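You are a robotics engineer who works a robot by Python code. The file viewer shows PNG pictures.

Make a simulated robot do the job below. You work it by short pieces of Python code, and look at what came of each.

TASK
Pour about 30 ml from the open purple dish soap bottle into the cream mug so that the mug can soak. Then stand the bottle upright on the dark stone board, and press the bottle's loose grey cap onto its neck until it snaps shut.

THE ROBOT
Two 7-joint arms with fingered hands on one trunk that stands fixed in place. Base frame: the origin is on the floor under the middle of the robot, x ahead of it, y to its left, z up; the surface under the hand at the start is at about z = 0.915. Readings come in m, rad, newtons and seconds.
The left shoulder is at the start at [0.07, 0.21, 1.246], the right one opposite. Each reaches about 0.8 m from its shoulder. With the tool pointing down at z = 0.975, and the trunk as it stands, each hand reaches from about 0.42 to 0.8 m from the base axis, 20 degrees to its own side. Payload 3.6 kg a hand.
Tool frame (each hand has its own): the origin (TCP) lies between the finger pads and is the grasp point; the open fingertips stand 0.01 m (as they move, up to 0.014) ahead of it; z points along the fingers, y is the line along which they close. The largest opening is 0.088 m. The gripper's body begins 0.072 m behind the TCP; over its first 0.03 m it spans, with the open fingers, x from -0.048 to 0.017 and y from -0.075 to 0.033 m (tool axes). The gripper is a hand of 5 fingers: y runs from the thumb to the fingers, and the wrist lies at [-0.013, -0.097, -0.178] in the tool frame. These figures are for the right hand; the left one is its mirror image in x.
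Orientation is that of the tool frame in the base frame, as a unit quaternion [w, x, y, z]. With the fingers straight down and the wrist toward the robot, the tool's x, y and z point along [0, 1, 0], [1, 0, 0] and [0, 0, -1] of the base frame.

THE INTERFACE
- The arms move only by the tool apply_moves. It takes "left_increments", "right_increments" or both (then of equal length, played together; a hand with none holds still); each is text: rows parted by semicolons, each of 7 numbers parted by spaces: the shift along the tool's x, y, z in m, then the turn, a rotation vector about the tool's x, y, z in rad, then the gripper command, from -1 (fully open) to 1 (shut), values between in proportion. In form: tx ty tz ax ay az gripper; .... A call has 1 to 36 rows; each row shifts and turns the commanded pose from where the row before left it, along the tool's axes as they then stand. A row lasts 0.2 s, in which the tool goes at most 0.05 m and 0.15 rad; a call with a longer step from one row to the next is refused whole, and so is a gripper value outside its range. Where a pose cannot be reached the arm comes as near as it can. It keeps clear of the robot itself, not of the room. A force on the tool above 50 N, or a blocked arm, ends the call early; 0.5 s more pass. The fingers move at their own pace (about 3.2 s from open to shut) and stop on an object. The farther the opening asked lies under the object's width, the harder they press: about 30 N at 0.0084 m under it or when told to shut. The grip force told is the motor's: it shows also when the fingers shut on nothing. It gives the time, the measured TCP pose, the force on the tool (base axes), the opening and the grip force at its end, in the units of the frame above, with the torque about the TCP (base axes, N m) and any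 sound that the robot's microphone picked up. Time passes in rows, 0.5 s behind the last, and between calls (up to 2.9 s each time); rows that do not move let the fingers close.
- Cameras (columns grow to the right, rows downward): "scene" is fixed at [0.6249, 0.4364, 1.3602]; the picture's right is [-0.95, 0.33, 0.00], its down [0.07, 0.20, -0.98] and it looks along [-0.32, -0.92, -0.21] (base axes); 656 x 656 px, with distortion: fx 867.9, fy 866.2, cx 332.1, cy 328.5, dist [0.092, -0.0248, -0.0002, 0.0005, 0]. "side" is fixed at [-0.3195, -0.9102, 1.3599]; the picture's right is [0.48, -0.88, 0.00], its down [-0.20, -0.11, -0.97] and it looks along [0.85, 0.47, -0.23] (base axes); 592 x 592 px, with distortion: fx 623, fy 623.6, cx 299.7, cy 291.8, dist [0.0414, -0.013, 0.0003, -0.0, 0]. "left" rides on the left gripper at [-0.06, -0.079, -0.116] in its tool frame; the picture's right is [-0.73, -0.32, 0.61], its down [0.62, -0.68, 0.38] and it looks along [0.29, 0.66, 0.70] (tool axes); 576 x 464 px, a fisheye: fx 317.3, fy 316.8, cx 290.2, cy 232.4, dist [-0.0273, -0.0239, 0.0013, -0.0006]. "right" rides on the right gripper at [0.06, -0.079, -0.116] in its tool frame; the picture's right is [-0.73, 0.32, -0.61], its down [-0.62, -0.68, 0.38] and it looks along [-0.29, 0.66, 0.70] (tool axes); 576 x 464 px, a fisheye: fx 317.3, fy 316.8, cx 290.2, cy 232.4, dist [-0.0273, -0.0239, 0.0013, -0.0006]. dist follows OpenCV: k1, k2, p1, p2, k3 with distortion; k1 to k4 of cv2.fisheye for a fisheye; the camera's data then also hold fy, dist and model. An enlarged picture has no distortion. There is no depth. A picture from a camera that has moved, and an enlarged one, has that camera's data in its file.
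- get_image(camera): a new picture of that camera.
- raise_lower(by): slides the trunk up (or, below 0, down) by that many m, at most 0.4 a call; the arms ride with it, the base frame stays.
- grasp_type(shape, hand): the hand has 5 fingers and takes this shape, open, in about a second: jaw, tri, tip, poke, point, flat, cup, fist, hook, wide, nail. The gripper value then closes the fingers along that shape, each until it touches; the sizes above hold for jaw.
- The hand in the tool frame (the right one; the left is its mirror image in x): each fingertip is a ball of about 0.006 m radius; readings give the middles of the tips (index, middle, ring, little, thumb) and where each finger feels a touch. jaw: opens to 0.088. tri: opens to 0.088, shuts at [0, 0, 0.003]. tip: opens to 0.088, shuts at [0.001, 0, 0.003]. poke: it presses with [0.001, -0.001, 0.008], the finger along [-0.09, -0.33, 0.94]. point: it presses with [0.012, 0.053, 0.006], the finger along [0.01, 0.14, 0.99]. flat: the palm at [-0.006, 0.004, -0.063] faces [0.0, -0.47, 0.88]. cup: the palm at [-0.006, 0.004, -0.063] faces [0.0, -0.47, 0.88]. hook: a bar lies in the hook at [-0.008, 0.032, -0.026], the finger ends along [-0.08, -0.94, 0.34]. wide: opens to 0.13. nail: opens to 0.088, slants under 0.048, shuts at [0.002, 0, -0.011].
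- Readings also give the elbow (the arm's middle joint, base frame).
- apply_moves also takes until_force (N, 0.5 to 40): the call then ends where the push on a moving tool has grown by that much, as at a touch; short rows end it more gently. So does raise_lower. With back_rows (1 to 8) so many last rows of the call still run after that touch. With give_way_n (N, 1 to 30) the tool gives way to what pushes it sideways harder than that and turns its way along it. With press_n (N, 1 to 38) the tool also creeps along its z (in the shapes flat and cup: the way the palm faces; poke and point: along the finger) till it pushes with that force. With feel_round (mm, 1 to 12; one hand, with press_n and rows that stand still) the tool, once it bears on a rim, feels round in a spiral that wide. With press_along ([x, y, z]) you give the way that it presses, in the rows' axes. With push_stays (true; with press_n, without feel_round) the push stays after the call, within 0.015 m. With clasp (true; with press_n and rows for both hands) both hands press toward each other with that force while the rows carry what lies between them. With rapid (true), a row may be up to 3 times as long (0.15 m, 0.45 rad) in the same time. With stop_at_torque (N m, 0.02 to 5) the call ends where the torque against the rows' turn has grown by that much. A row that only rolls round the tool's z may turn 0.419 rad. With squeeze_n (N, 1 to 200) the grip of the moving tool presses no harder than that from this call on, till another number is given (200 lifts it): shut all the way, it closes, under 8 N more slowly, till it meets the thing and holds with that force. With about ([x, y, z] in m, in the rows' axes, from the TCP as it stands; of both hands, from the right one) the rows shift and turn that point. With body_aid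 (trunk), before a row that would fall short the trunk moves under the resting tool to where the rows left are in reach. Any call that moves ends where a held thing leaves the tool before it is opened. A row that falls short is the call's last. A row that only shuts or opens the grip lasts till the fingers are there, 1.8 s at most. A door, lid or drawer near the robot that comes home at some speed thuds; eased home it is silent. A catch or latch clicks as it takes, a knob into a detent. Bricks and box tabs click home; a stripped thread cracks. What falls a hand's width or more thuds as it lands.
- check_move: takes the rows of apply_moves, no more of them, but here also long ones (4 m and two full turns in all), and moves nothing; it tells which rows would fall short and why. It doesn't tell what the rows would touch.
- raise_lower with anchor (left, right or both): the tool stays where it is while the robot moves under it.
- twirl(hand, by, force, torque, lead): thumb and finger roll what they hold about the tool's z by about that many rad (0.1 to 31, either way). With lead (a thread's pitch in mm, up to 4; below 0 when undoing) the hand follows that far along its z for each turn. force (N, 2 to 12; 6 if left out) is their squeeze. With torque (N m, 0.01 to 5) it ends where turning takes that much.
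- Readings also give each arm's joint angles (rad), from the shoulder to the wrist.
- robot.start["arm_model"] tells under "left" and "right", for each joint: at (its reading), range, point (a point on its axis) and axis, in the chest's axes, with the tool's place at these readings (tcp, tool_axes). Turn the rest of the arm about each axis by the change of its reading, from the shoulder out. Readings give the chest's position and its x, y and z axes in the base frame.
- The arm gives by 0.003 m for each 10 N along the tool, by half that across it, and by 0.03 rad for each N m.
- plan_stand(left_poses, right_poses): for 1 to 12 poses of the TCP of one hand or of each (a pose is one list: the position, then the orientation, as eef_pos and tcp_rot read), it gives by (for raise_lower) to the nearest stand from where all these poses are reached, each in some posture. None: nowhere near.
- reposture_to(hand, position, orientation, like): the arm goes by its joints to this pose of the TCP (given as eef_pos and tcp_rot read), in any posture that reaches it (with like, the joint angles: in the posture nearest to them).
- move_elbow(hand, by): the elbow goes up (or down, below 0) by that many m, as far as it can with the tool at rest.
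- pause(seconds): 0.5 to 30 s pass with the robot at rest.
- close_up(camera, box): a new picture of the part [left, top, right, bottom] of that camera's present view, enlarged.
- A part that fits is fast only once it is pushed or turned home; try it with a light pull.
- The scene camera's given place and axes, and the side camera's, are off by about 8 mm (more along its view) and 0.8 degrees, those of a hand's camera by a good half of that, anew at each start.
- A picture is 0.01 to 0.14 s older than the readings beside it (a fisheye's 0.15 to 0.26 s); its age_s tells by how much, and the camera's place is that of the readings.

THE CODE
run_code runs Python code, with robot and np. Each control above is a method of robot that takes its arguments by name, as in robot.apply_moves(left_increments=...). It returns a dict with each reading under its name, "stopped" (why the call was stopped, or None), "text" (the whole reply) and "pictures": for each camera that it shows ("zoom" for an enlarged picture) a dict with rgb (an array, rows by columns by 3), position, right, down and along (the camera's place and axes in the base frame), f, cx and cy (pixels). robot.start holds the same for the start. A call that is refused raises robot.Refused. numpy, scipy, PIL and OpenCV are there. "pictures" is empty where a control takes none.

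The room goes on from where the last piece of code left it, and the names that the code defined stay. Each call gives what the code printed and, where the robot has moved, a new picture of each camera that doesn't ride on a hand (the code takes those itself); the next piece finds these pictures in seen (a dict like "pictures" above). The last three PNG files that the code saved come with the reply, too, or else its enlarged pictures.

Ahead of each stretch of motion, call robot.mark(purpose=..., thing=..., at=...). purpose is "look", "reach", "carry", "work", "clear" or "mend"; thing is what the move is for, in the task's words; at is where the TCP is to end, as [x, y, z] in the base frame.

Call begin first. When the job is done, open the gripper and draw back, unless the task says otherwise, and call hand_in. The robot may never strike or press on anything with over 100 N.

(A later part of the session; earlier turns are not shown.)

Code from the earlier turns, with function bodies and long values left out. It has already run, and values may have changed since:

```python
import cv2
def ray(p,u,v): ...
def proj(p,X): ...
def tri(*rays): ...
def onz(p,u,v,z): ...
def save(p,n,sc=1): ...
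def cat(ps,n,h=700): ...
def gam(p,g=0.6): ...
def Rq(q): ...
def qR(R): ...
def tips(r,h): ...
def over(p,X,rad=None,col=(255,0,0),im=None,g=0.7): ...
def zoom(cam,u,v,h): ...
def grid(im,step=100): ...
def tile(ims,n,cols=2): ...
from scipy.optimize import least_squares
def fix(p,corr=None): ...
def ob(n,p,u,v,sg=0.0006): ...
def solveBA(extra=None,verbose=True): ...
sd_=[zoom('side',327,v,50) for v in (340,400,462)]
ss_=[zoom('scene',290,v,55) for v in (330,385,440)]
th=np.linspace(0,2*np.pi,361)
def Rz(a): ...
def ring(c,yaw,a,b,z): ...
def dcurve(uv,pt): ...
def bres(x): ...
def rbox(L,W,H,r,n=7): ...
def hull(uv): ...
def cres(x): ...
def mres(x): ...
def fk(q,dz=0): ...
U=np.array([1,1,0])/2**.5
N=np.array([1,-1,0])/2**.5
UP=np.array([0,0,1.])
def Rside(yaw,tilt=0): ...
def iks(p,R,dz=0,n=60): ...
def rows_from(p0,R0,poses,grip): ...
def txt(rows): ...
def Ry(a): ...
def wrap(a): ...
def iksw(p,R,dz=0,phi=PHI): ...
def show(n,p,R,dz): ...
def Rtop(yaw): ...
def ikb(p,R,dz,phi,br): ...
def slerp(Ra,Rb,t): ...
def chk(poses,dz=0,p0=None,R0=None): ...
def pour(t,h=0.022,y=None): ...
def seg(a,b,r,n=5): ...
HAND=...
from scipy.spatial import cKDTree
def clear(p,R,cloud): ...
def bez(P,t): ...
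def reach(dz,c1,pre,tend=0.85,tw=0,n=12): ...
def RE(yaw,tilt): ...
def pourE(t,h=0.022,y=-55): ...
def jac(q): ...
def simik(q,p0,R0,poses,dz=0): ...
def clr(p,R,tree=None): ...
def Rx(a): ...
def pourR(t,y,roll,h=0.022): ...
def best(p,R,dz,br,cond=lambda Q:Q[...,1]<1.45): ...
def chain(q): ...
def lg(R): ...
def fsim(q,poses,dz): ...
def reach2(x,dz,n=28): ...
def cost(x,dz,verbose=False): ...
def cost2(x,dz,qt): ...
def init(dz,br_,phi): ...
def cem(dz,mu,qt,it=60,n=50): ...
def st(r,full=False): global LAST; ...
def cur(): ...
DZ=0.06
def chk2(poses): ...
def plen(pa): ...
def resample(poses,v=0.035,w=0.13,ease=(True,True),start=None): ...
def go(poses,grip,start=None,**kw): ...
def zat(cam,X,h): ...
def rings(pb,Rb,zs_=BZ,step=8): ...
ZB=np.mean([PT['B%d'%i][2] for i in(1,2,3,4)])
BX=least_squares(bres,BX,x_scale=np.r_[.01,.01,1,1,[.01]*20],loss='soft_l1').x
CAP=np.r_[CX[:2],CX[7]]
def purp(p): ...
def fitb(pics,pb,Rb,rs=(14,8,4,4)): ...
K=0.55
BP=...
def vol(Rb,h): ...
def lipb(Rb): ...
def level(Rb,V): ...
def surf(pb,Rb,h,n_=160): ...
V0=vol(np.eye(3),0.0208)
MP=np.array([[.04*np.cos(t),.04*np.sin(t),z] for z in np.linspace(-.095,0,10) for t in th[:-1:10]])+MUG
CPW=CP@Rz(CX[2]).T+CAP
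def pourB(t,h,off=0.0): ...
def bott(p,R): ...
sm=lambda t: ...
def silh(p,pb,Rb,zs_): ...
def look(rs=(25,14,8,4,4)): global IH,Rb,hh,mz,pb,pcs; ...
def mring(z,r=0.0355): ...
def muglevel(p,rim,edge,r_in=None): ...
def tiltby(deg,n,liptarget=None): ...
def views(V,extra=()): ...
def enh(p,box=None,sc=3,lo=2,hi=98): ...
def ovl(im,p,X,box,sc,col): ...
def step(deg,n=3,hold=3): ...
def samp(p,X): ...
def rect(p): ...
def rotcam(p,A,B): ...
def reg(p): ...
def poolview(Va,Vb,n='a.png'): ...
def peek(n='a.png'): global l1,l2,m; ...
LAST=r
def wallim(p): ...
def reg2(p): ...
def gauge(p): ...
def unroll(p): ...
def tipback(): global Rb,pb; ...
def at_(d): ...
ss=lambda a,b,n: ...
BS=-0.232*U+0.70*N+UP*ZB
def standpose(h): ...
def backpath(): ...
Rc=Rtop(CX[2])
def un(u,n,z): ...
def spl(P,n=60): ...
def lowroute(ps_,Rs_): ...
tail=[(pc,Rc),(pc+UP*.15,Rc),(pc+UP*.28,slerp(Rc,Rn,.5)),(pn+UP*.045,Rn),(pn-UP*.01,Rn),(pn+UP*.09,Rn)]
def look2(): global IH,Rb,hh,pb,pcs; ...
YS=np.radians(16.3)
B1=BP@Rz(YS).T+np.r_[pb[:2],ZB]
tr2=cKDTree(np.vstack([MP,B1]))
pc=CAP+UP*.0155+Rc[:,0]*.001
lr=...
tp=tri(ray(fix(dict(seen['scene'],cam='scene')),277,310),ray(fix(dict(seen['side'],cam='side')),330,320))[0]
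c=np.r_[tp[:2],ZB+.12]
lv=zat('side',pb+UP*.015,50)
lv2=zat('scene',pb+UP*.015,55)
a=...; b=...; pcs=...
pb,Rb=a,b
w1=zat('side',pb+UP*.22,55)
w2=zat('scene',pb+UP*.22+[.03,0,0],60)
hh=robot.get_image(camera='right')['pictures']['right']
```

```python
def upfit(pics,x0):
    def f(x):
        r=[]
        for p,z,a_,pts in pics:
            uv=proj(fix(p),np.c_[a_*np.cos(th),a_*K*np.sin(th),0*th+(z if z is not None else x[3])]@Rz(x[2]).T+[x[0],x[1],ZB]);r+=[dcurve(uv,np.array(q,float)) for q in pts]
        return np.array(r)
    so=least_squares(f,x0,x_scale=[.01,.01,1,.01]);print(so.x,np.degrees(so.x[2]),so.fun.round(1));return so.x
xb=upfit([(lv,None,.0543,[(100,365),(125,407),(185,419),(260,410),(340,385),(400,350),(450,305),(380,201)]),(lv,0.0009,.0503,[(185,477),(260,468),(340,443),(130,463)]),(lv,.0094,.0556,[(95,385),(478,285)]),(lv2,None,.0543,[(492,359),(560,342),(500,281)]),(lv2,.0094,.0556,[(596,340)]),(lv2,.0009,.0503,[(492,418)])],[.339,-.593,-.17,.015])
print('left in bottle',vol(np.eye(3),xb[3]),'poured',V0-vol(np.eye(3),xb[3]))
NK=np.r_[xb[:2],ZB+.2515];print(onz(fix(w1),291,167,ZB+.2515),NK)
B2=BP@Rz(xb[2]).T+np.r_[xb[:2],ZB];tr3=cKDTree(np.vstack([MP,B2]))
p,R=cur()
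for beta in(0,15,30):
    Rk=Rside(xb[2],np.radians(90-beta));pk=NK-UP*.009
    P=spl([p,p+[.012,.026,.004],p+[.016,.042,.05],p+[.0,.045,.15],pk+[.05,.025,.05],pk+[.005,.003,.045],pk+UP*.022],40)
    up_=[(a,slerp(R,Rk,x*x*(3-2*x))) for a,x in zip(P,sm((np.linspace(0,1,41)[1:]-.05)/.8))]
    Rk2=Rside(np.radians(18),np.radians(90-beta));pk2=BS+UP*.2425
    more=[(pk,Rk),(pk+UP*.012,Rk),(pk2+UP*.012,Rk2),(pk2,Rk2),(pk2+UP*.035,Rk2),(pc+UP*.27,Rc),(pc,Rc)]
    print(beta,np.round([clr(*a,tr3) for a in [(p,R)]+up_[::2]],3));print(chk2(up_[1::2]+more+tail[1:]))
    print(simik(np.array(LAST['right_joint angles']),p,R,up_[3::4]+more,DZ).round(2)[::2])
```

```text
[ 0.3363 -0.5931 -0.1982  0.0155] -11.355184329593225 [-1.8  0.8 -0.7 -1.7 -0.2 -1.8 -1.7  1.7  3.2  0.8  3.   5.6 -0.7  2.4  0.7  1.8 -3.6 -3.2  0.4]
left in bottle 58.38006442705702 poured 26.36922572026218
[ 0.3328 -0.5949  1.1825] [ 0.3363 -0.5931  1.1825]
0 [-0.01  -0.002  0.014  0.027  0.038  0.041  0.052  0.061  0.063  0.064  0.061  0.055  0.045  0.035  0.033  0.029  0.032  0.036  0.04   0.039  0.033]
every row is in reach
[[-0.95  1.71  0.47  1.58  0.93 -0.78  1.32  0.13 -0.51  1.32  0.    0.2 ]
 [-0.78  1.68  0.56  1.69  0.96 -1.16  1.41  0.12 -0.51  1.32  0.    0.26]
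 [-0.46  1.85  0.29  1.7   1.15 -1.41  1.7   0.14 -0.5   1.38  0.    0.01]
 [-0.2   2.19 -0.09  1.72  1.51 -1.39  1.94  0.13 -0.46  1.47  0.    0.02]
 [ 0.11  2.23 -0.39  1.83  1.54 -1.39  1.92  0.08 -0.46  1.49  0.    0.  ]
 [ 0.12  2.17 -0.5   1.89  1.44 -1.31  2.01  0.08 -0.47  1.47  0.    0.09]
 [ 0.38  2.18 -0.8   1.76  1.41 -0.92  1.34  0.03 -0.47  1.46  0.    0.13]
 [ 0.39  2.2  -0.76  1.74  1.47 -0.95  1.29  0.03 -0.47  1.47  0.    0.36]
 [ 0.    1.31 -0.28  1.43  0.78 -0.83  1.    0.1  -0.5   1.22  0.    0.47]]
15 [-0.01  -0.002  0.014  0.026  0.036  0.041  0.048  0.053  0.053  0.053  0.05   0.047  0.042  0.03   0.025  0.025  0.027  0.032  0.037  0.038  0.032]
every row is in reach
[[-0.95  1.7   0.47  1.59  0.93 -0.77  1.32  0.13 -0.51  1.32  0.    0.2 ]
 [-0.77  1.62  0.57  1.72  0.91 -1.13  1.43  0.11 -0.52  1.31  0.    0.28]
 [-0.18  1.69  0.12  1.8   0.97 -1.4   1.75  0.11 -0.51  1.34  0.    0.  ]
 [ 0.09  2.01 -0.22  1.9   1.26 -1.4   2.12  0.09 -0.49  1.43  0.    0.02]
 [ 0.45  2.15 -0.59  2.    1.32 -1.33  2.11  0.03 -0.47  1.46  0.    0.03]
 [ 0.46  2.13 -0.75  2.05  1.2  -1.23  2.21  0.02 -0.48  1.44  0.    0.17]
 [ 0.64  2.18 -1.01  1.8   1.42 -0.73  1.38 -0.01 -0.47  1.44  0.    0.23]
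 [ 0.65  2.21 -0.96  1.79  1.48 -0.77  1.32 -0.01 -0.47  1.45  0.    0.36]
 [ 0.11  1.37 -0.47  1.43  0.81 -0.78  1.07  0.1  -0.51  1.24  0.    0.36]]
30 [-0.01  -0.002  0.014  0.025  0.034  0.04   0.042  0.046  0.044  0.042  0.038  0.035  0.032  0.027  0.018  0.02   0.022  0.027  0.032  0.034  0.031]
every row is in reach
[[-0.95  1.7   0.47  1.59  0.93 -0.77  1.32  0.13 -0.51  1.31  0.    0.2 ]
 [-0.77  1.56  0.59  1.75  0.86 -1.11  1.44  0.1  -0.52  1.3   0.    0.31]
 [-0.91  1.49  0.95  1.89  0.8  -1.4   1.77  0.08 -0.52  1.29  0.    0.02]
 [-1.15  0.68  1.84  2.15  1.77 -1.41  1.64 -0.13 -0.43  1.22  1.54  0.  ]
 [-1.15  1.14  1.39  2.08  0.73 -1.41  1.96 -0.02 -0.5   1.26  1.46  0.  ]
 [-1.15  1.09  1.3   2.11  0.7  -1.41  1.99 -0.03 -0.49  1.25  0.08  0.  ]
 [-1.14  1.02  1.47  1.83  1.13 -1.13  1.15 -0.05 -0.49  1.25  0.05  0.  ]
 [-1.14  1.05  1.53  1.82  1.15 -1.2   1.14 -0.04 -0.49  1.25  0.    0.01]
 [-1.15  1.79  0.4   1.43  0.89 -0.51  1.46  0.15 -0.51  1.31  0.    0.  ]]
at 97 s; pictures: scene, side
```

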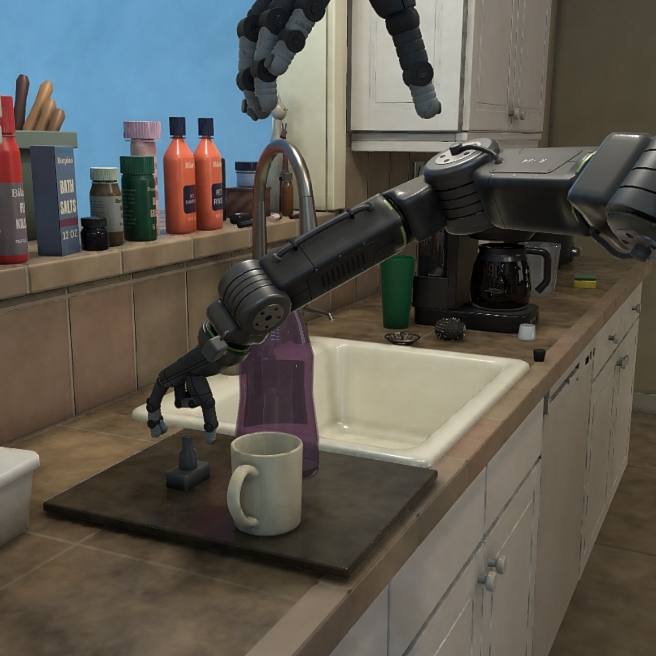

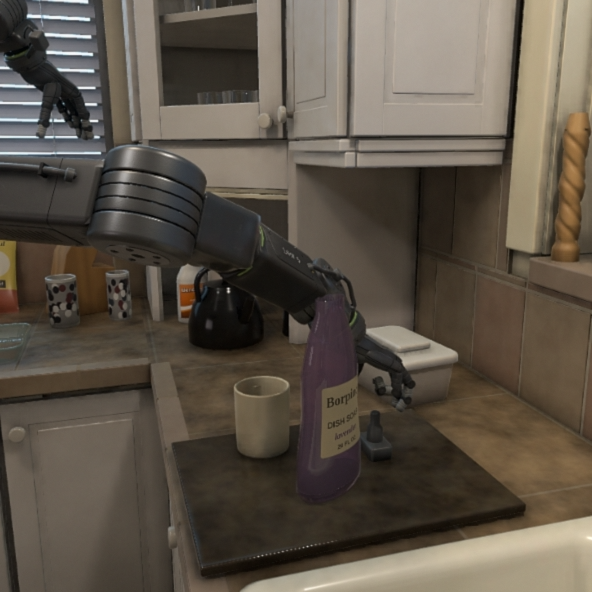

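```python
p,R=cur()
mv=resample([(a,R) for a in spl([p,p+[.012,.026,.004],p+[.016,.042,.05]],20)],v=0.012)
robot.mark(purpose='mend',thing='purple dish soap bottle',at=mv[-1][0].tolist())
go(mv+[mv[-1]]*2,-0.4)
pcs=[zat('scene',c,112),zat('side',c,120)]
a,b=np.r_[.337,-.593,ZB],Rz(np.radians(-10))
for i in range(2): a,b=fitb(pcs,a,b,(14,8,5,4))
print(a,np.degrees(lg(b)));pb,Rb=a,b
lv=zat('side',pb+UP*.012,38);lv2=zat('scene',pb+UP*.012-[.035,0,0],25)
tile([over(fix(q),rings(pb,Rb)) for q in pcs],'a.png')
tile([cv2.resize(grid(enh(q,None,1,1,99),50),None,fx=1.5,fy=1.5) for q in(lv,lv2)],'b.png')
```

```text
stopped None
t: 99.1
right_eef_pos: [0.467, -0.5658, 1.0491]
right_tcp_rot: [-0.001, 0.923, 0.386, 0.0]
right_force: [-0.3, -0.7, 0.2]
right_mean force: [0.03, -0.15, 0.04]
right_wrist_torque: [0.01, 0.0, 0.01]
right_opening: 0.0627
right_gripper_force: 0.0
right_shape: tri
right_fingertips: [[0.0068, 0.0372, 0.0047], [-0.0068, 0.0372, 0.0032], [-0.0206, -0.0061, -0.0468], [-0.0318, -0.0068, -0.0517], [0.0006, -0.0379, 0.0027]]
right_joint angles: [-0.737, 1.621, 0.45, 1.686, 0.948, -0.955, 1.208]
right_elbow: [0.1066, -0.5155, 1.3127]
right joints allow a turn about the tool's z of: [1.571, -1.571]
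trunk travel left (down, up): [-0.842, 0.098]
chest position: [0.0023, -0.002, 1.3086]
chest axes: [[1.0, 0.0, -0.0021], [0.0, 1.0, 0.0018], [0.0021, -0.0018, 1.0]]
err [-0.003   0.0011  0.0014] [0.1057 0.0442 0.    ]
fit n [124, 137] med px 0.81
fit n [118, 136] med px 0.5
[ 0.3406 -0.5922  0.9307] [ 0.2826 -1.1384 -9.7727]
at 99 s; pictures: scene, side, a.png, b.png
```

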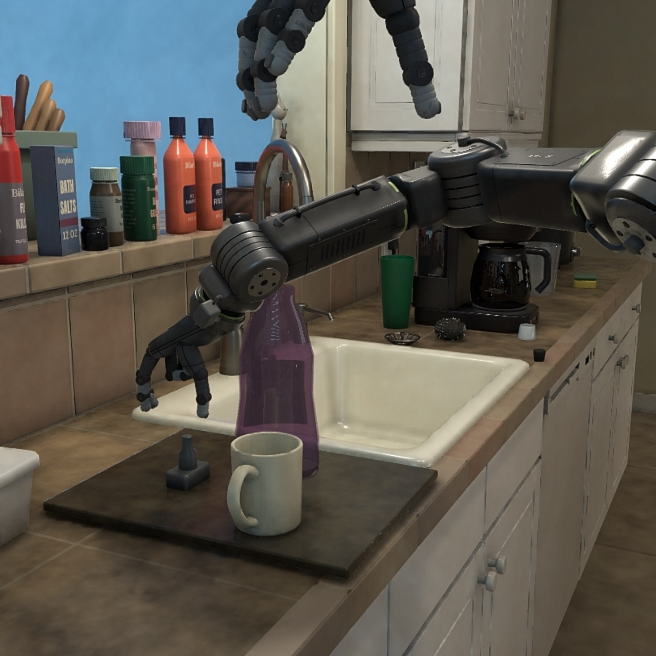

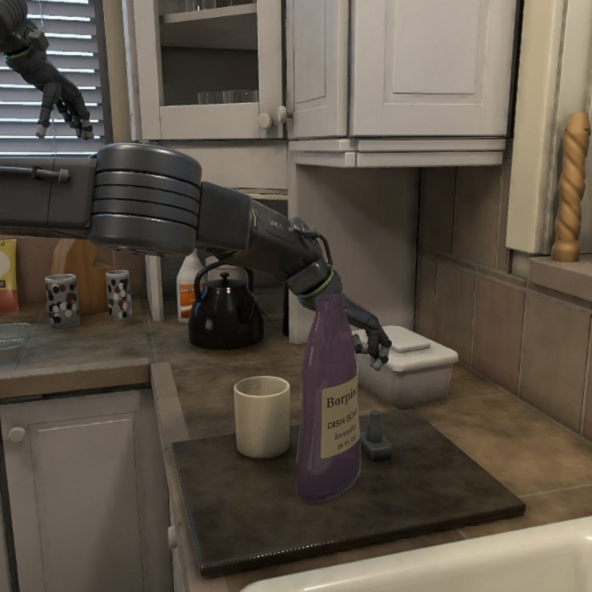

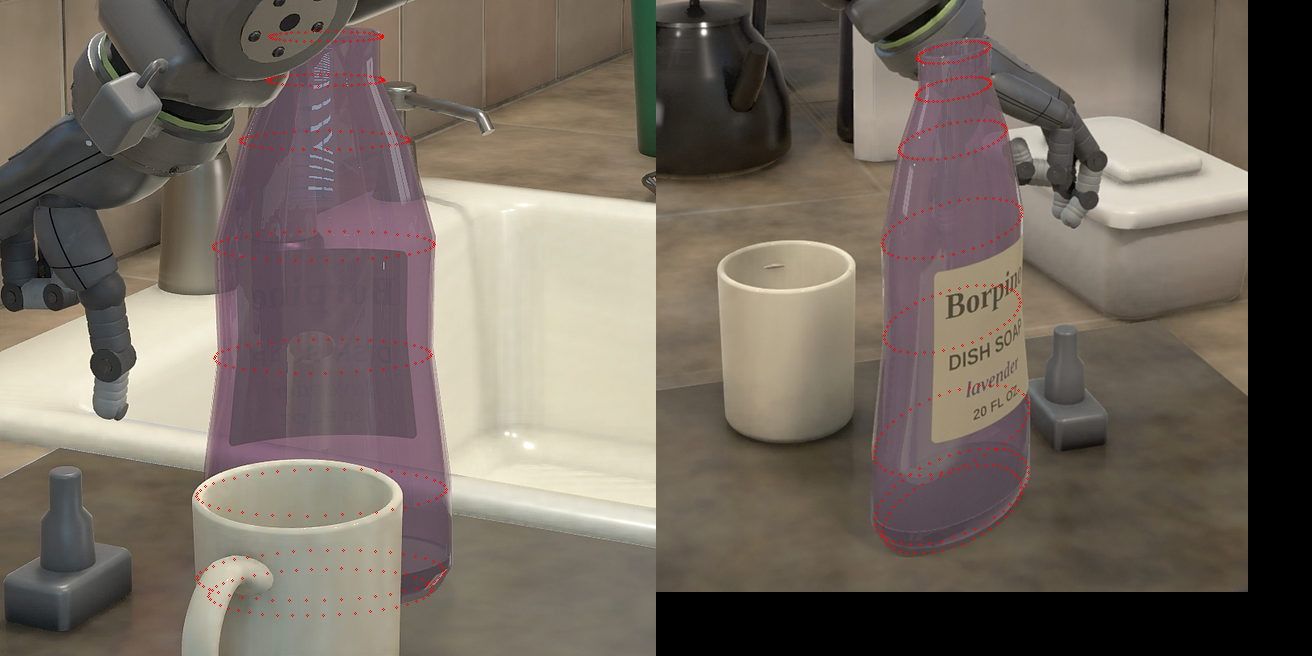

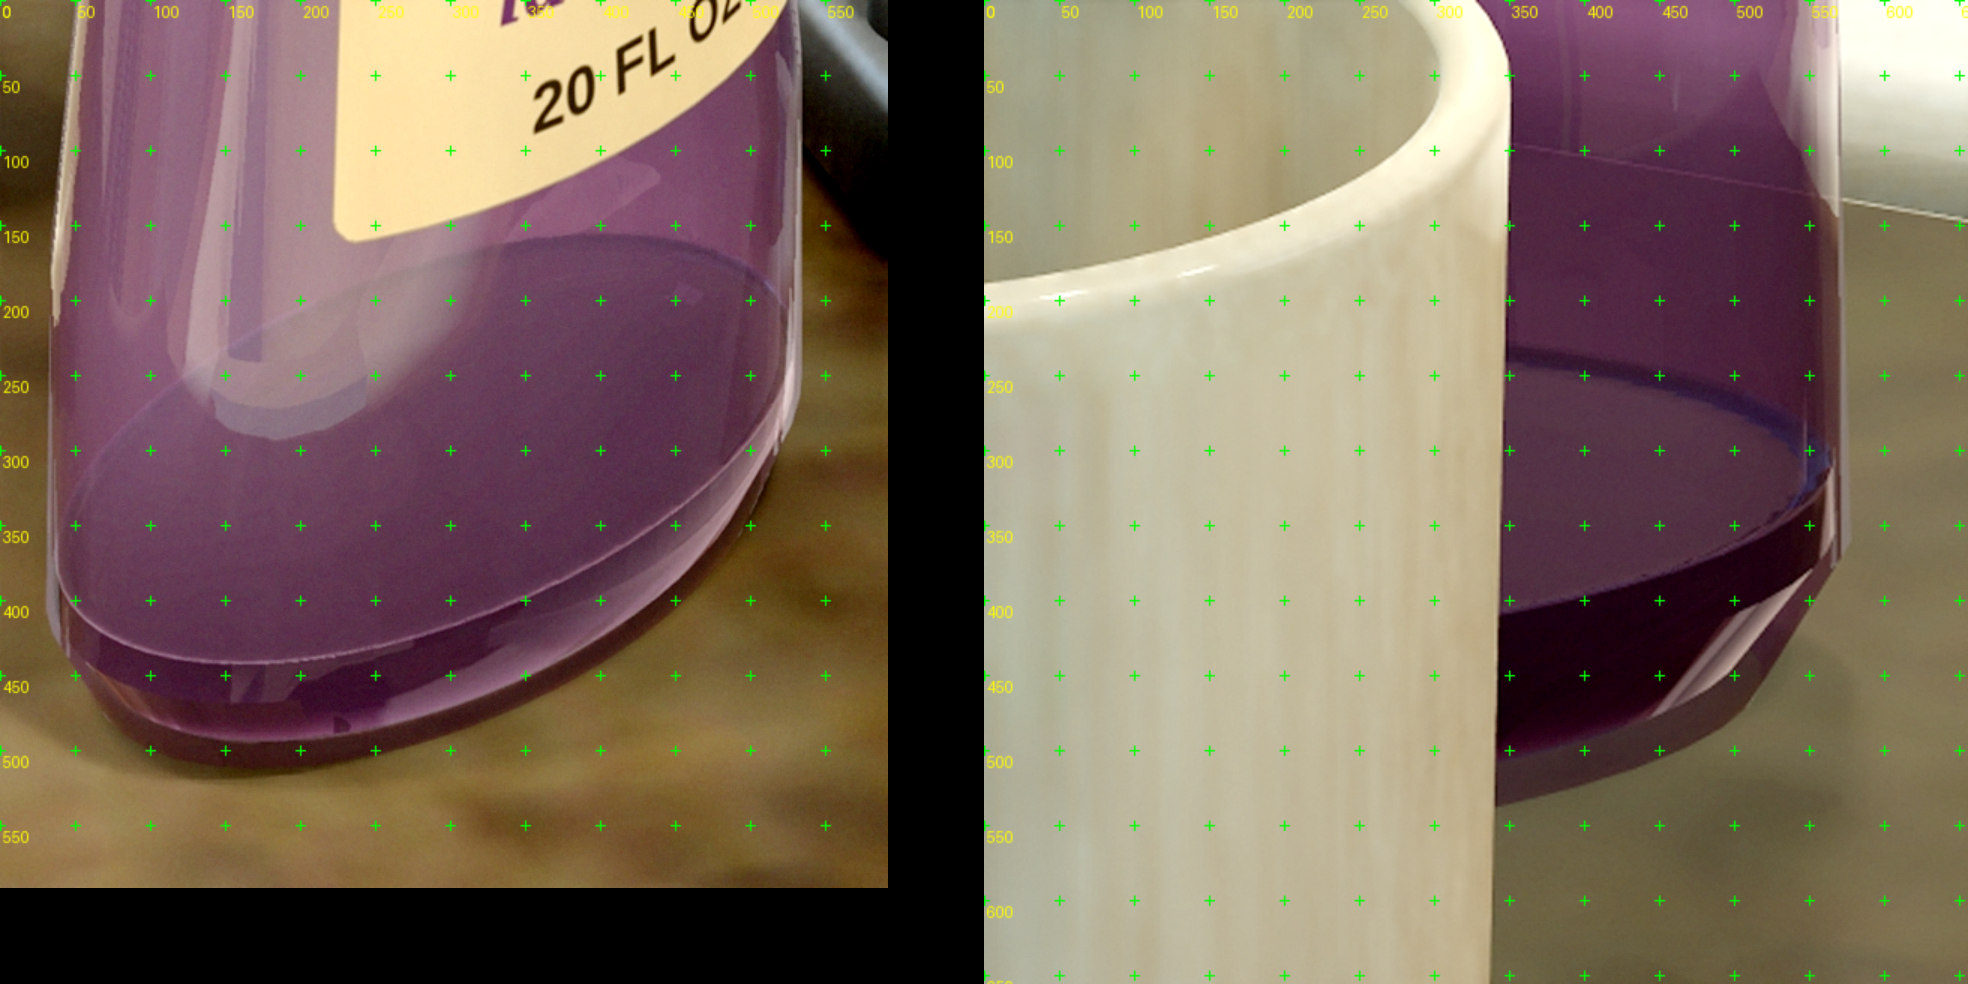

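```python
A_=lambda L,ox=0:[((u-ox)/1.5,v/1.5) for u,v in L]
DATA=[(0,sd_[2],'lev',[(43,420),(100,457),(200,469),(300,463),(400,444),(480,415),(533,365),(400,313),(500,330)]),(0,ss_[2],'lev',[(420,504),(500,493),(540,465),(450,422)]),
(0,sd_[2],'bot',[(220,549),(120,541),(330,540),(430,514),(490,485)]),(0,ss_[2],'bot',[(420,586),(490,577)]),(0,sd_[2],'flo',[(220,535),(130,528),(330,526),(430,499)]),(0,ss_[2],'flo',[(420,572),(480,567)]),
(1,lv,'lev',A_([(57,565),(80,612),(150,652),(240,663),(330,657),(450,628),(560,580),(660,517),(730,455),(620,234),(700,247),(250,338)])),(1,lv2,'lev',A_([(1500,614),(1650,577),(1760,527),(1832,460),(1510,345),(1660,368)],984)),
(1,lv,'bot',A_([(270,774),(180,768),(400,752),(520,705),(620,648)])),(1,lv2,'bot',A_([(1497,806),(1600,780),(1700,738)],984)),(1,lv,'flo',A_([(250,741),(160,730),(380,724),(520,672),(620,620)])),(1,lv2,'flo',A_([(1498,762),(1600,738),(1700,697)],984))]
def f(x):
    r=[]
    for k,p,n,pts in DATA:
        a_,z={'lev':(x[8],x[6+k]),'bot':(x[9],x[12]),'flo':(x[10],x[11])}[n];c=x[3*k:3*k+3]
        uv=proj(fix(p),np.c_[a_*np.cos(th),a_*K*np.sin(th),0*th+z]@Rz(c[2]).T+[c[0],c[1],ZB]);r+=[dcurve(uv,np.array(q,float))*3700/p['f'] for q in pts]
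    return np.array(r)
so=least_squares(f,np.r_[BX[:3],xb[:3],.0208,.0155,.0542,.05,.05,.004,0],x_scale=[.01,.01,1]*2+[.01]*7,loss='soft_l1');x=so.x
print(x.round(5),np.degrees(x[5]),so.fun.round(1));print('drop mm',(x[6]-x[7])*1e3,'ml',(x[6]-x[7])*np.pi*x[8]**2*K*1e6)
xb=x[3:6].copy()
hh=robot.get_image(camera='right')['pictures']['right'];hh['cam']='right';save(gam(hh),'a.png',2)
b1=zoom('side',345,470,120);b2=zoom('scene',240,480,175);tile([gam(b1,.5),gam(b2,.5)],'b.png')
```

```text
[ 0.3223 -0.5959 -0.7741  0.337  -0.5924 -0.1752  0.0206  0.0152  0.0541  0.052   0.0499  0.0039  0.0014] -10.035223636163497 [ 2.5 -0.   0.2 -0.3 -0.5 -0.6  1.5 -1.1  0.8  0.6 -2.  -2.8 -4.8 -0.1  0.7  0.9  0.1 -0.2  0.3 -1.3  0.   0.8  0.8 -0.4  0.   0.5  0.2 -0.7 -0.5 -0.5  0.4
  0.9  0.1 -0.3  0.5 -0.5  0.  -2.5  0.  -0.1 -1.6  0.7  0.2  0.4  0.7  0.6  0.5 -1.  -1.2 -0.2 -0.3 -1.7 -0.8  0.9 -1.4 -2.7 -0.3  0.1  0.6  0.2]
drop mm 5.368772492221133 ml 27.180493684783837
at 99 s; pictures: a.png, b.png
```

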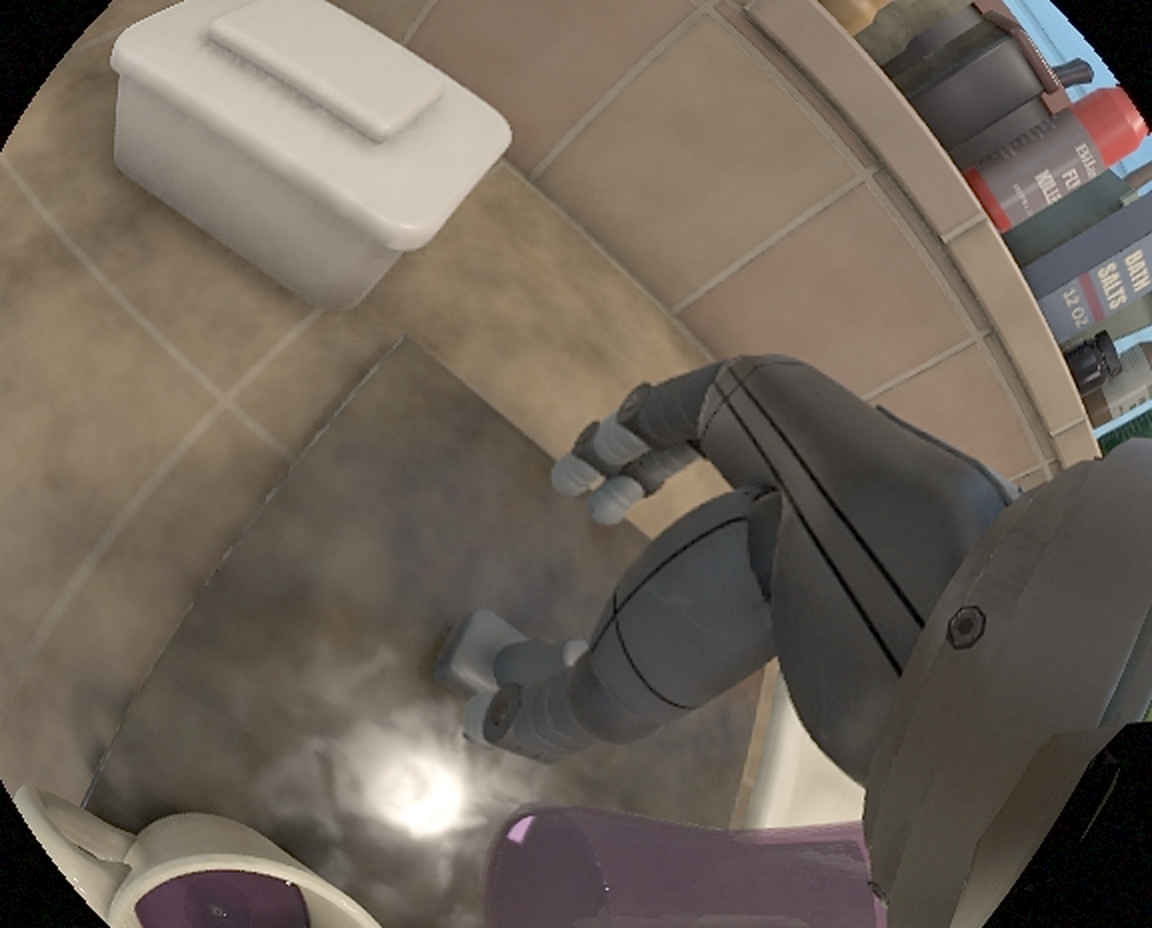

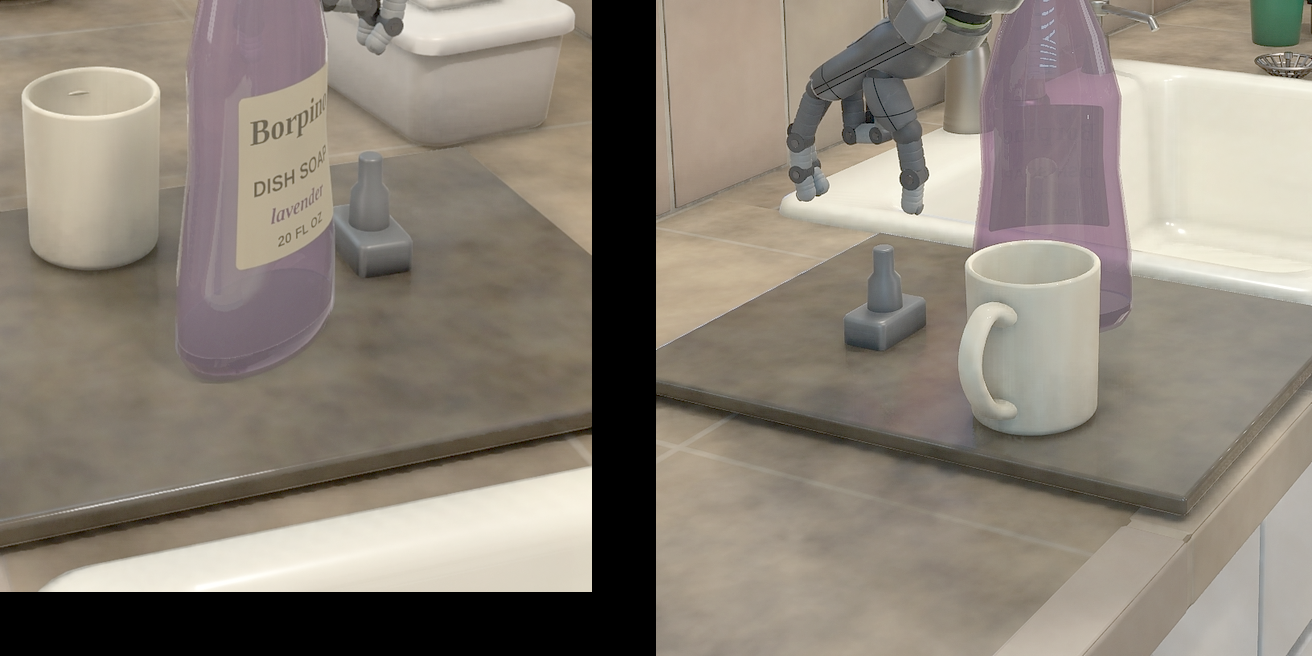

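```python
NK=np.r_[xb[:2],ZB+.2515];B2=BP@Rz(xb[2]).T+np.r_[xb[:2],ZB];tr3=cKDTree(np.vstack([MP,B2]))
HAND=np.vstack([HAND,seg([-.022,-.006,-.047],[-.024,.04,-.04],.009),seg([-.033,-.006,-.05],[-.037,.035,-.045],.009)])
p,R=cur();Rk=Rtop(xb[2]);pk=NK-UP*.007
P=spl([p,p+[-.013,.003,.10],pk+[.055,.022,.045],pk+[.008,.003,.043],pk+UP*.022],40)
up_=resample([(a,slerp(R,Rk,x*x*(3-2*x))) for a,x in zip(P,sm((np.linspace(0,1,41)[1:])/.85))],v=0.02,w=0.09)
print(len(up_),np.round([clr(*a,tr3) for a in up_],3));c_=chk2(up_+[(pk,Rk)]);print(c_)
if c_.startswith('every'):
    robot.mark(purpose='mend',thing='purple dish soap bottle',at=pk.tolist())
    go(up_+[up_[-1]],-0.3)
    k1=zat('scene',NK+UP*.005,55);k2=zat('side',NK+UP*.005,50)
    tile([grid(over(fix(q),tips(LAST,'right'),.006,(0,255,255),over(fix(q),rings(np.r_[xb[:2],ZB],Rz(xb[2])))),50) for q in(k1,k2)],'a.png')
```

```text
18 [0.037 0.041 0.051 0.058 0.061 0.059 0.058 0.056 0.052 0.043 0.038 0.033 0.033 0.037 0.039 0.038 0.033 0.031]
every row is in reach
stopped None
t: 103.2
right_eef_pos: [0.338, -0.5926, 1.1959]
right_tcp_rot: [0.002, 0.996, -0.086, 0.001]
right_force: [-0.4, 0.1, -1.0]
right_wrist_torque: [-0.02, 0.01, 0.01]
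right_opening: 0.0582
right_gripper_force: 0.0
right_shape: tri
right_fingertips: [[0.0067, 0.035, 0.003], [-0.0065, 0.0336, 0.0029], [-0.0204, -0.0063, -0.0451], [-0.0318, -0.0068, -0.0517], [0.0002, -0.036, 0.0035]]
right_joint angles: [0.068, 2.323, -0.515, 1.897, 1.553, -1.197, 1.967]
right_elbow: [0.079, -0.4435, 1.5066]
right joints allow a turn about the tool's z of: [0.873, -2.443]
trunk travel left (down, up): [-0.842, 0.098]
chest position: [0.0024, -0.0015, 1.3075]
chest axes: [[1.0, 0.0, -0.002], [0.0, 1.0, 0.0017], [0.002, -0.0017, 1.0]]
err [ 0.001  -0.0003 -0.0016] [-0.2384 -0.0941  0.1653]
at 103 s; pictures: scene, side, a.png
```

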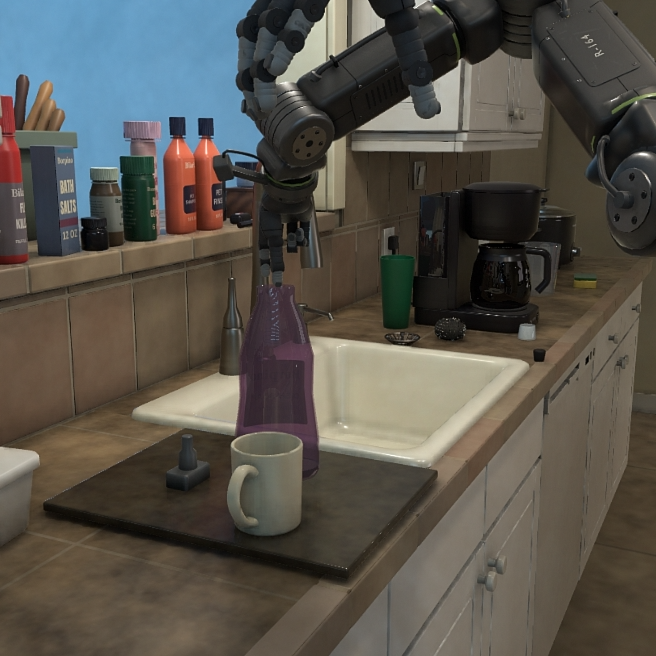

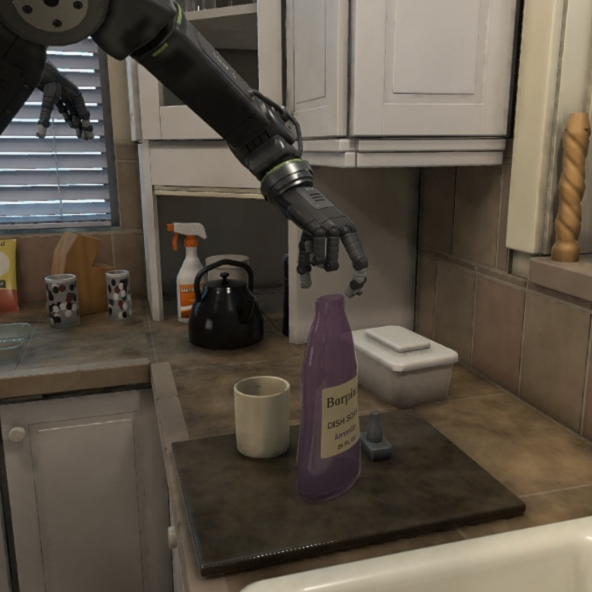

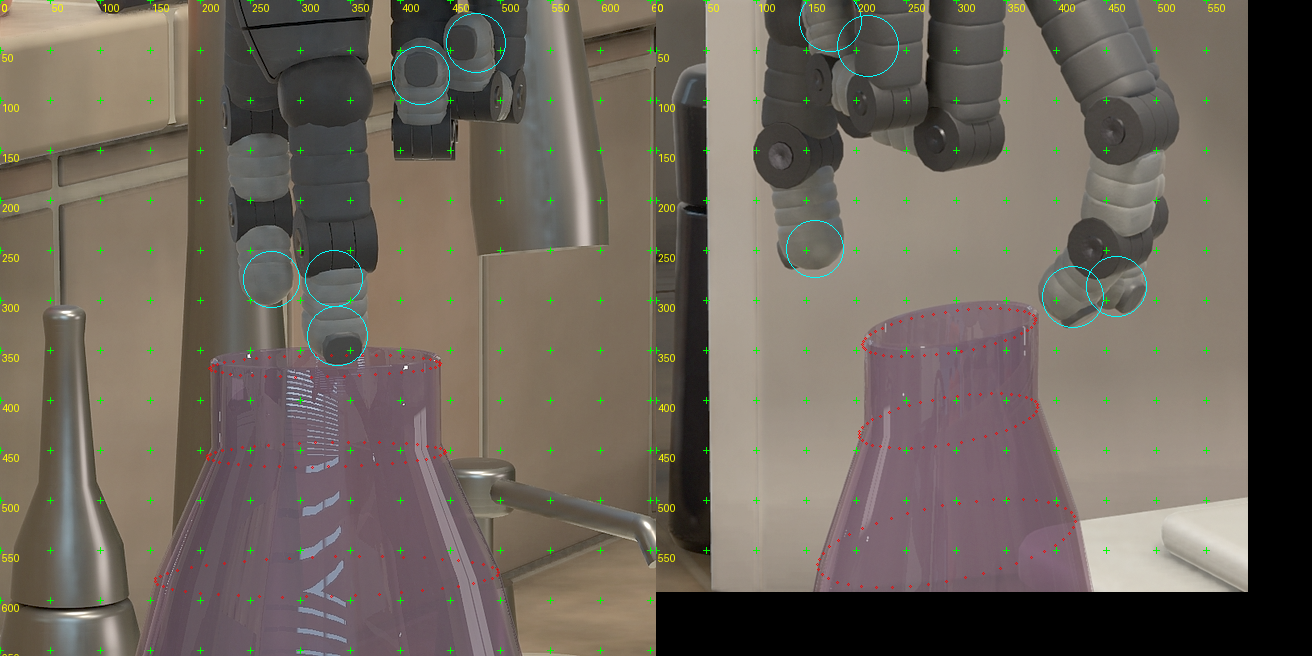

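```python
pk=NK-UP*.0055
mv=resample([(pk,Rk)],v=0.008)
robot.mark(purpose='mend',thing='purple dish soap bottle',at=pk.tolist())
go(mv+[mv[-1]]*3,[-0.3]*len(mv)+[1]*3,squeeze_n=12)
k1=zat('scene',NK+UP*.005,55);k2=zat('side',NK+UP*.005,50)
pcs=[zat('scene',c,112),zat('side',c,120)]
tile([over(fix(q),rings(np.r_[xb[:2],ZB],Rz(xb[2]))) for q in(k1,k2,*pcs)],'a.png')
```

```text
stopped None
t: 106.9
right_eef_pos: [0.3377, -0.5917, 1.1775]
right_tcp_rot: [-0.003, 0.996, -0.091, 0.001]
right_force: [1.1, 0.2, -0.7]
right_mean force: [0.11, 0.17, 0.28]
right_wrist_torque: [0.01, 0.0, -0.01]
right_opening: 0.0185
right_gripper_force: 11.9
right_shape: tri
right_fingertips: [[0.008, 0.0142, 0.0035], [-0.0072, 0.0151, 0.0017], [-0.0216, -0.0054, -0.053], [-0.0293, -0.0063, -0.0571], [-0.0006, -0.0176, 0.0021]]
right_touch: [[0.0074, 0.011, 0.0033], [-0.006, 0.0107, 0.0015], -, -, [0.0002, -0.0152, 0.0024]]
right_joint angles: [0.045, 2.293, -0.525, 1.906, 1.524, -1.18, 2.007]
right_elbow: [0.0859, -0.4482, 1.4978]
right joints allow a turn about the tool's z of: [1.047, -2.618]
trunk travel left (down, up): [-0.842, 0.098]
chest position: [0.0024, -0.0015, 1.3075]
chest axes: [[1.0, 0.0, -0.002], [0.0, 1.0, 0.0017], [0.002, -0.0017, 1.0]]
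err [0.0007 0.0006 0.0005] [ 0.3324 -0.1442 -0.4055]
at 107 s; pictures: scene, side, a.png
```

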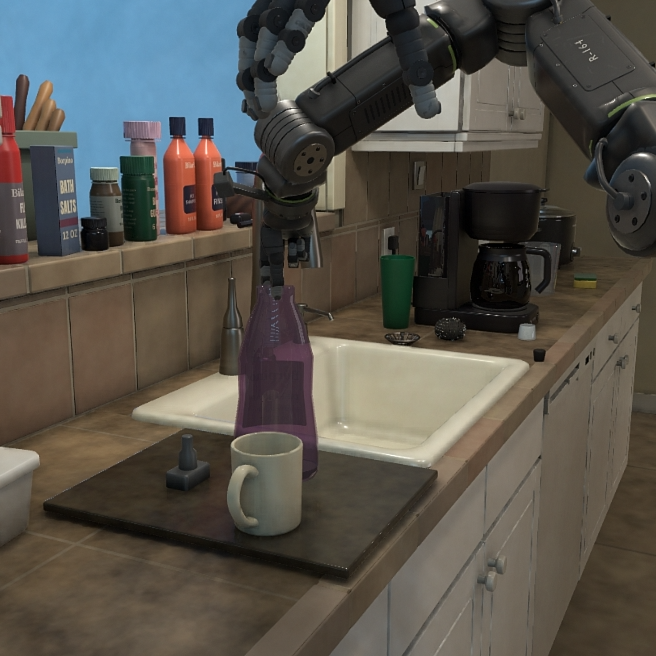

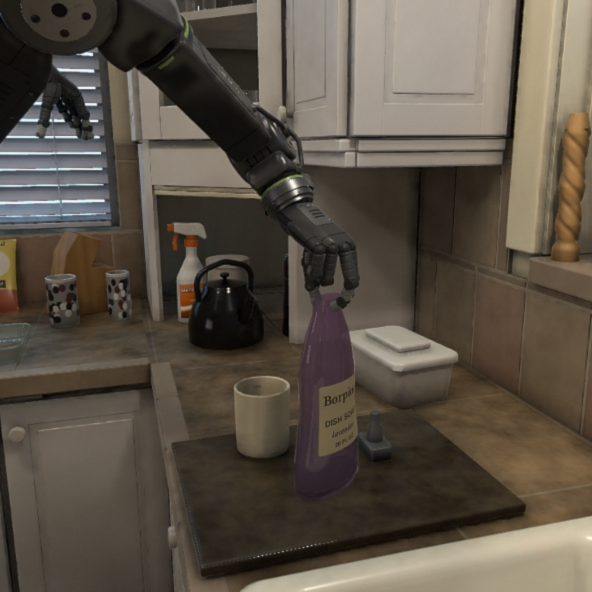

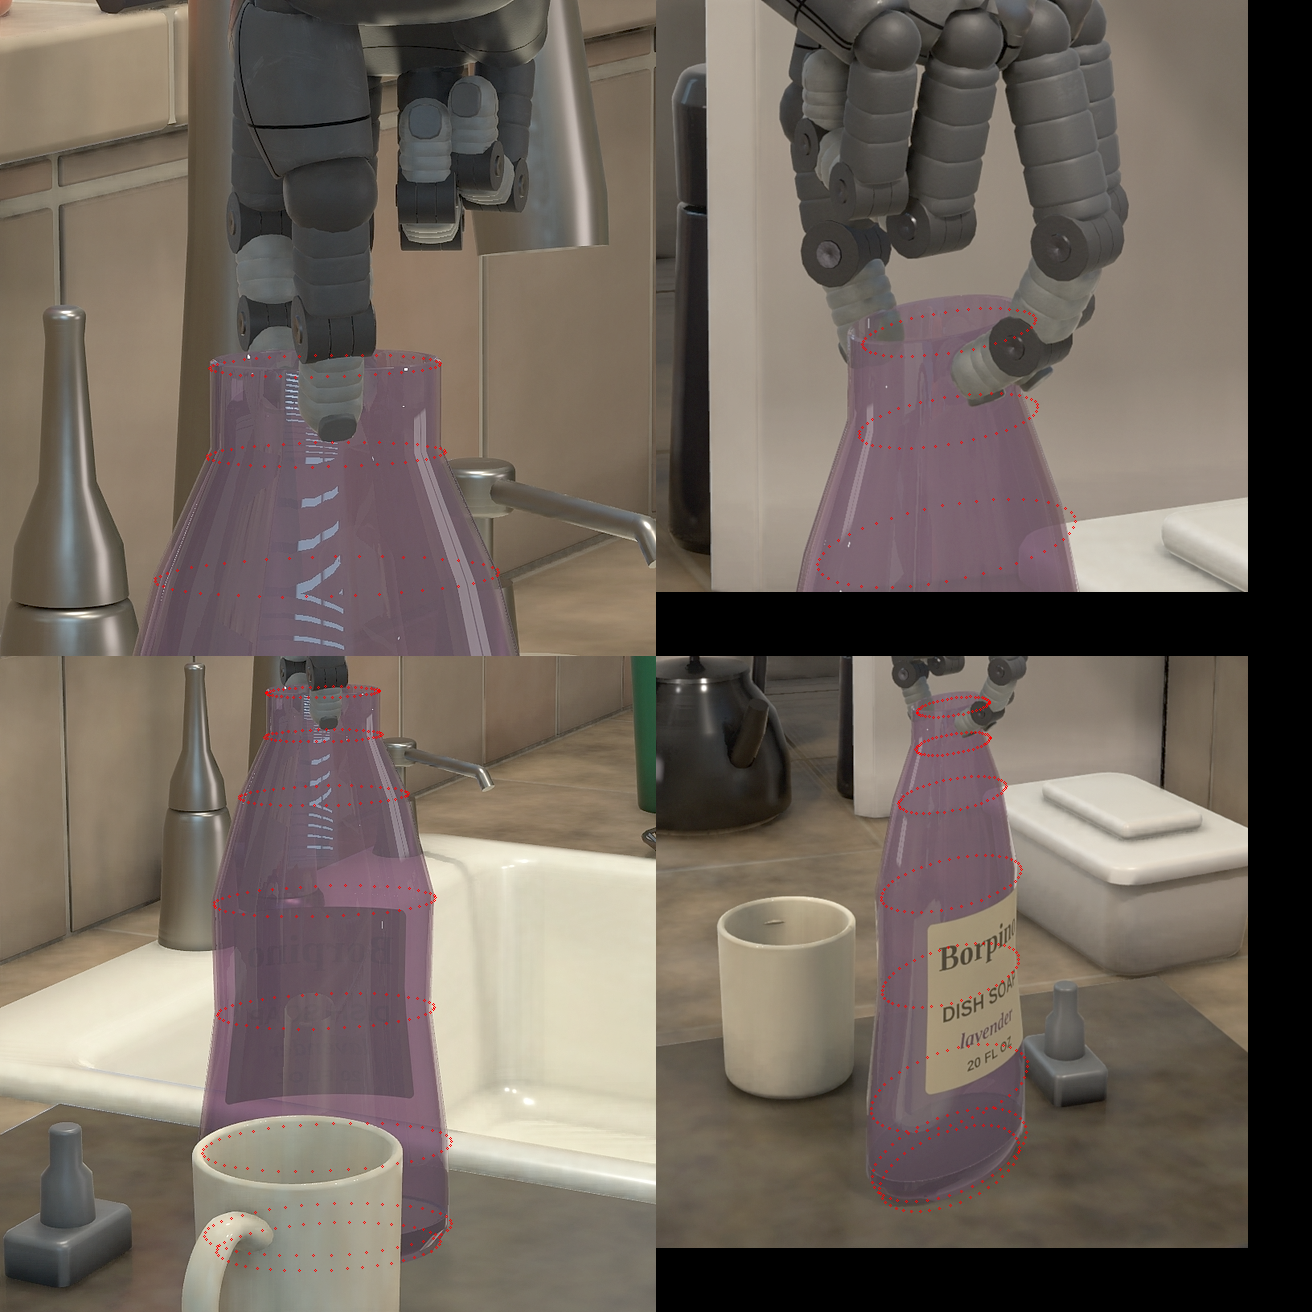

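```python
p,R=cur();R2=Rz(np.radians(28))@R;pe=np.r_[BS[:2],p[2]]+R2[:,1]*.002
mv=resample([(bez([p,p+UP*.016,pe+UP*.016,pe+UP*.003],t),slerp(R,R2,t*t*(3-2*t))) for t in np.linspace(0,1,31)[1:]],v=0.008,w=0.06)
robot.mark(purpose='mend',thing='purple dish soap bottle',at=pe.tolist())
go(mv,1)
c=BS+UP*.12;pcs=[zat('scene',c,112),zat('side',c,122)]
a,b=BS+UP*.004,Rz(np.radians(18))
for i in range(2): a,b=fitb(pcs,a,b,(20,10,5,4))
print(a-BS,np.degrees(lg(b)),a@U)
tile([over(fix(q),rings(a,b)) for q in pcs],'a.png')
```

```text
stopped None
t: 110.1
right_eef_pos: [0.3327, -0.6626, 1.1799]
right_tcp_rot: [-0.003, 0.988, 0.152, -0.001]
right_force: [-0.1, -0.2, -0.7]
right_wrist_torque: [-0.04, -0.02, -0.04]
right_opening: 0.0182
right_gripper_force: 12.1
right_shape: tri
right_fingertips: [[0.008, 0.0142, 0.0035], [-0.0068, 0.0141, 0.0026], [-0.0207, -0.0045, -0.0538], [-0.031, -0.0044, -0.059], [0.0009, -0.0194, 0.0028]]
right_touch: [[0.0069, 0.0103, 0.0042], [-0.0058, 0.0109, 0.0032], -, -, [-0.0004, -0.0152, 0.0018]]
right_joint angles: [0.297, 2.22, -0.791, 1.758, 1.459, -0.85, 1.367]
right_elbow: [0.0402, -0.4691, 1.4717]
right joints allow a turn about the tool's z of: [1.571, -1.745]
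trunk travel left (down, up): [-0.842, 0.098]
chest position: [0.0025, -0.0021, 1.306]
chest axes: [[1.0, 0.0, -0.0019], [0.0, 1.0, 0.0021], [0.0019, -0.0021, 1.0]]
err [ 0.0012 -0.0017 -0.0006] [-0.0389  0.1385 -0.0665]
fit n [128, 133] med px 0.5
fit n [129, 133] med px 0.49
[0.0045 0.0005 0.0027] [-0.2872 -0.8532 17.5373] -0.22846426440860218
at 110 s; pictures: scene, side, a.png
```

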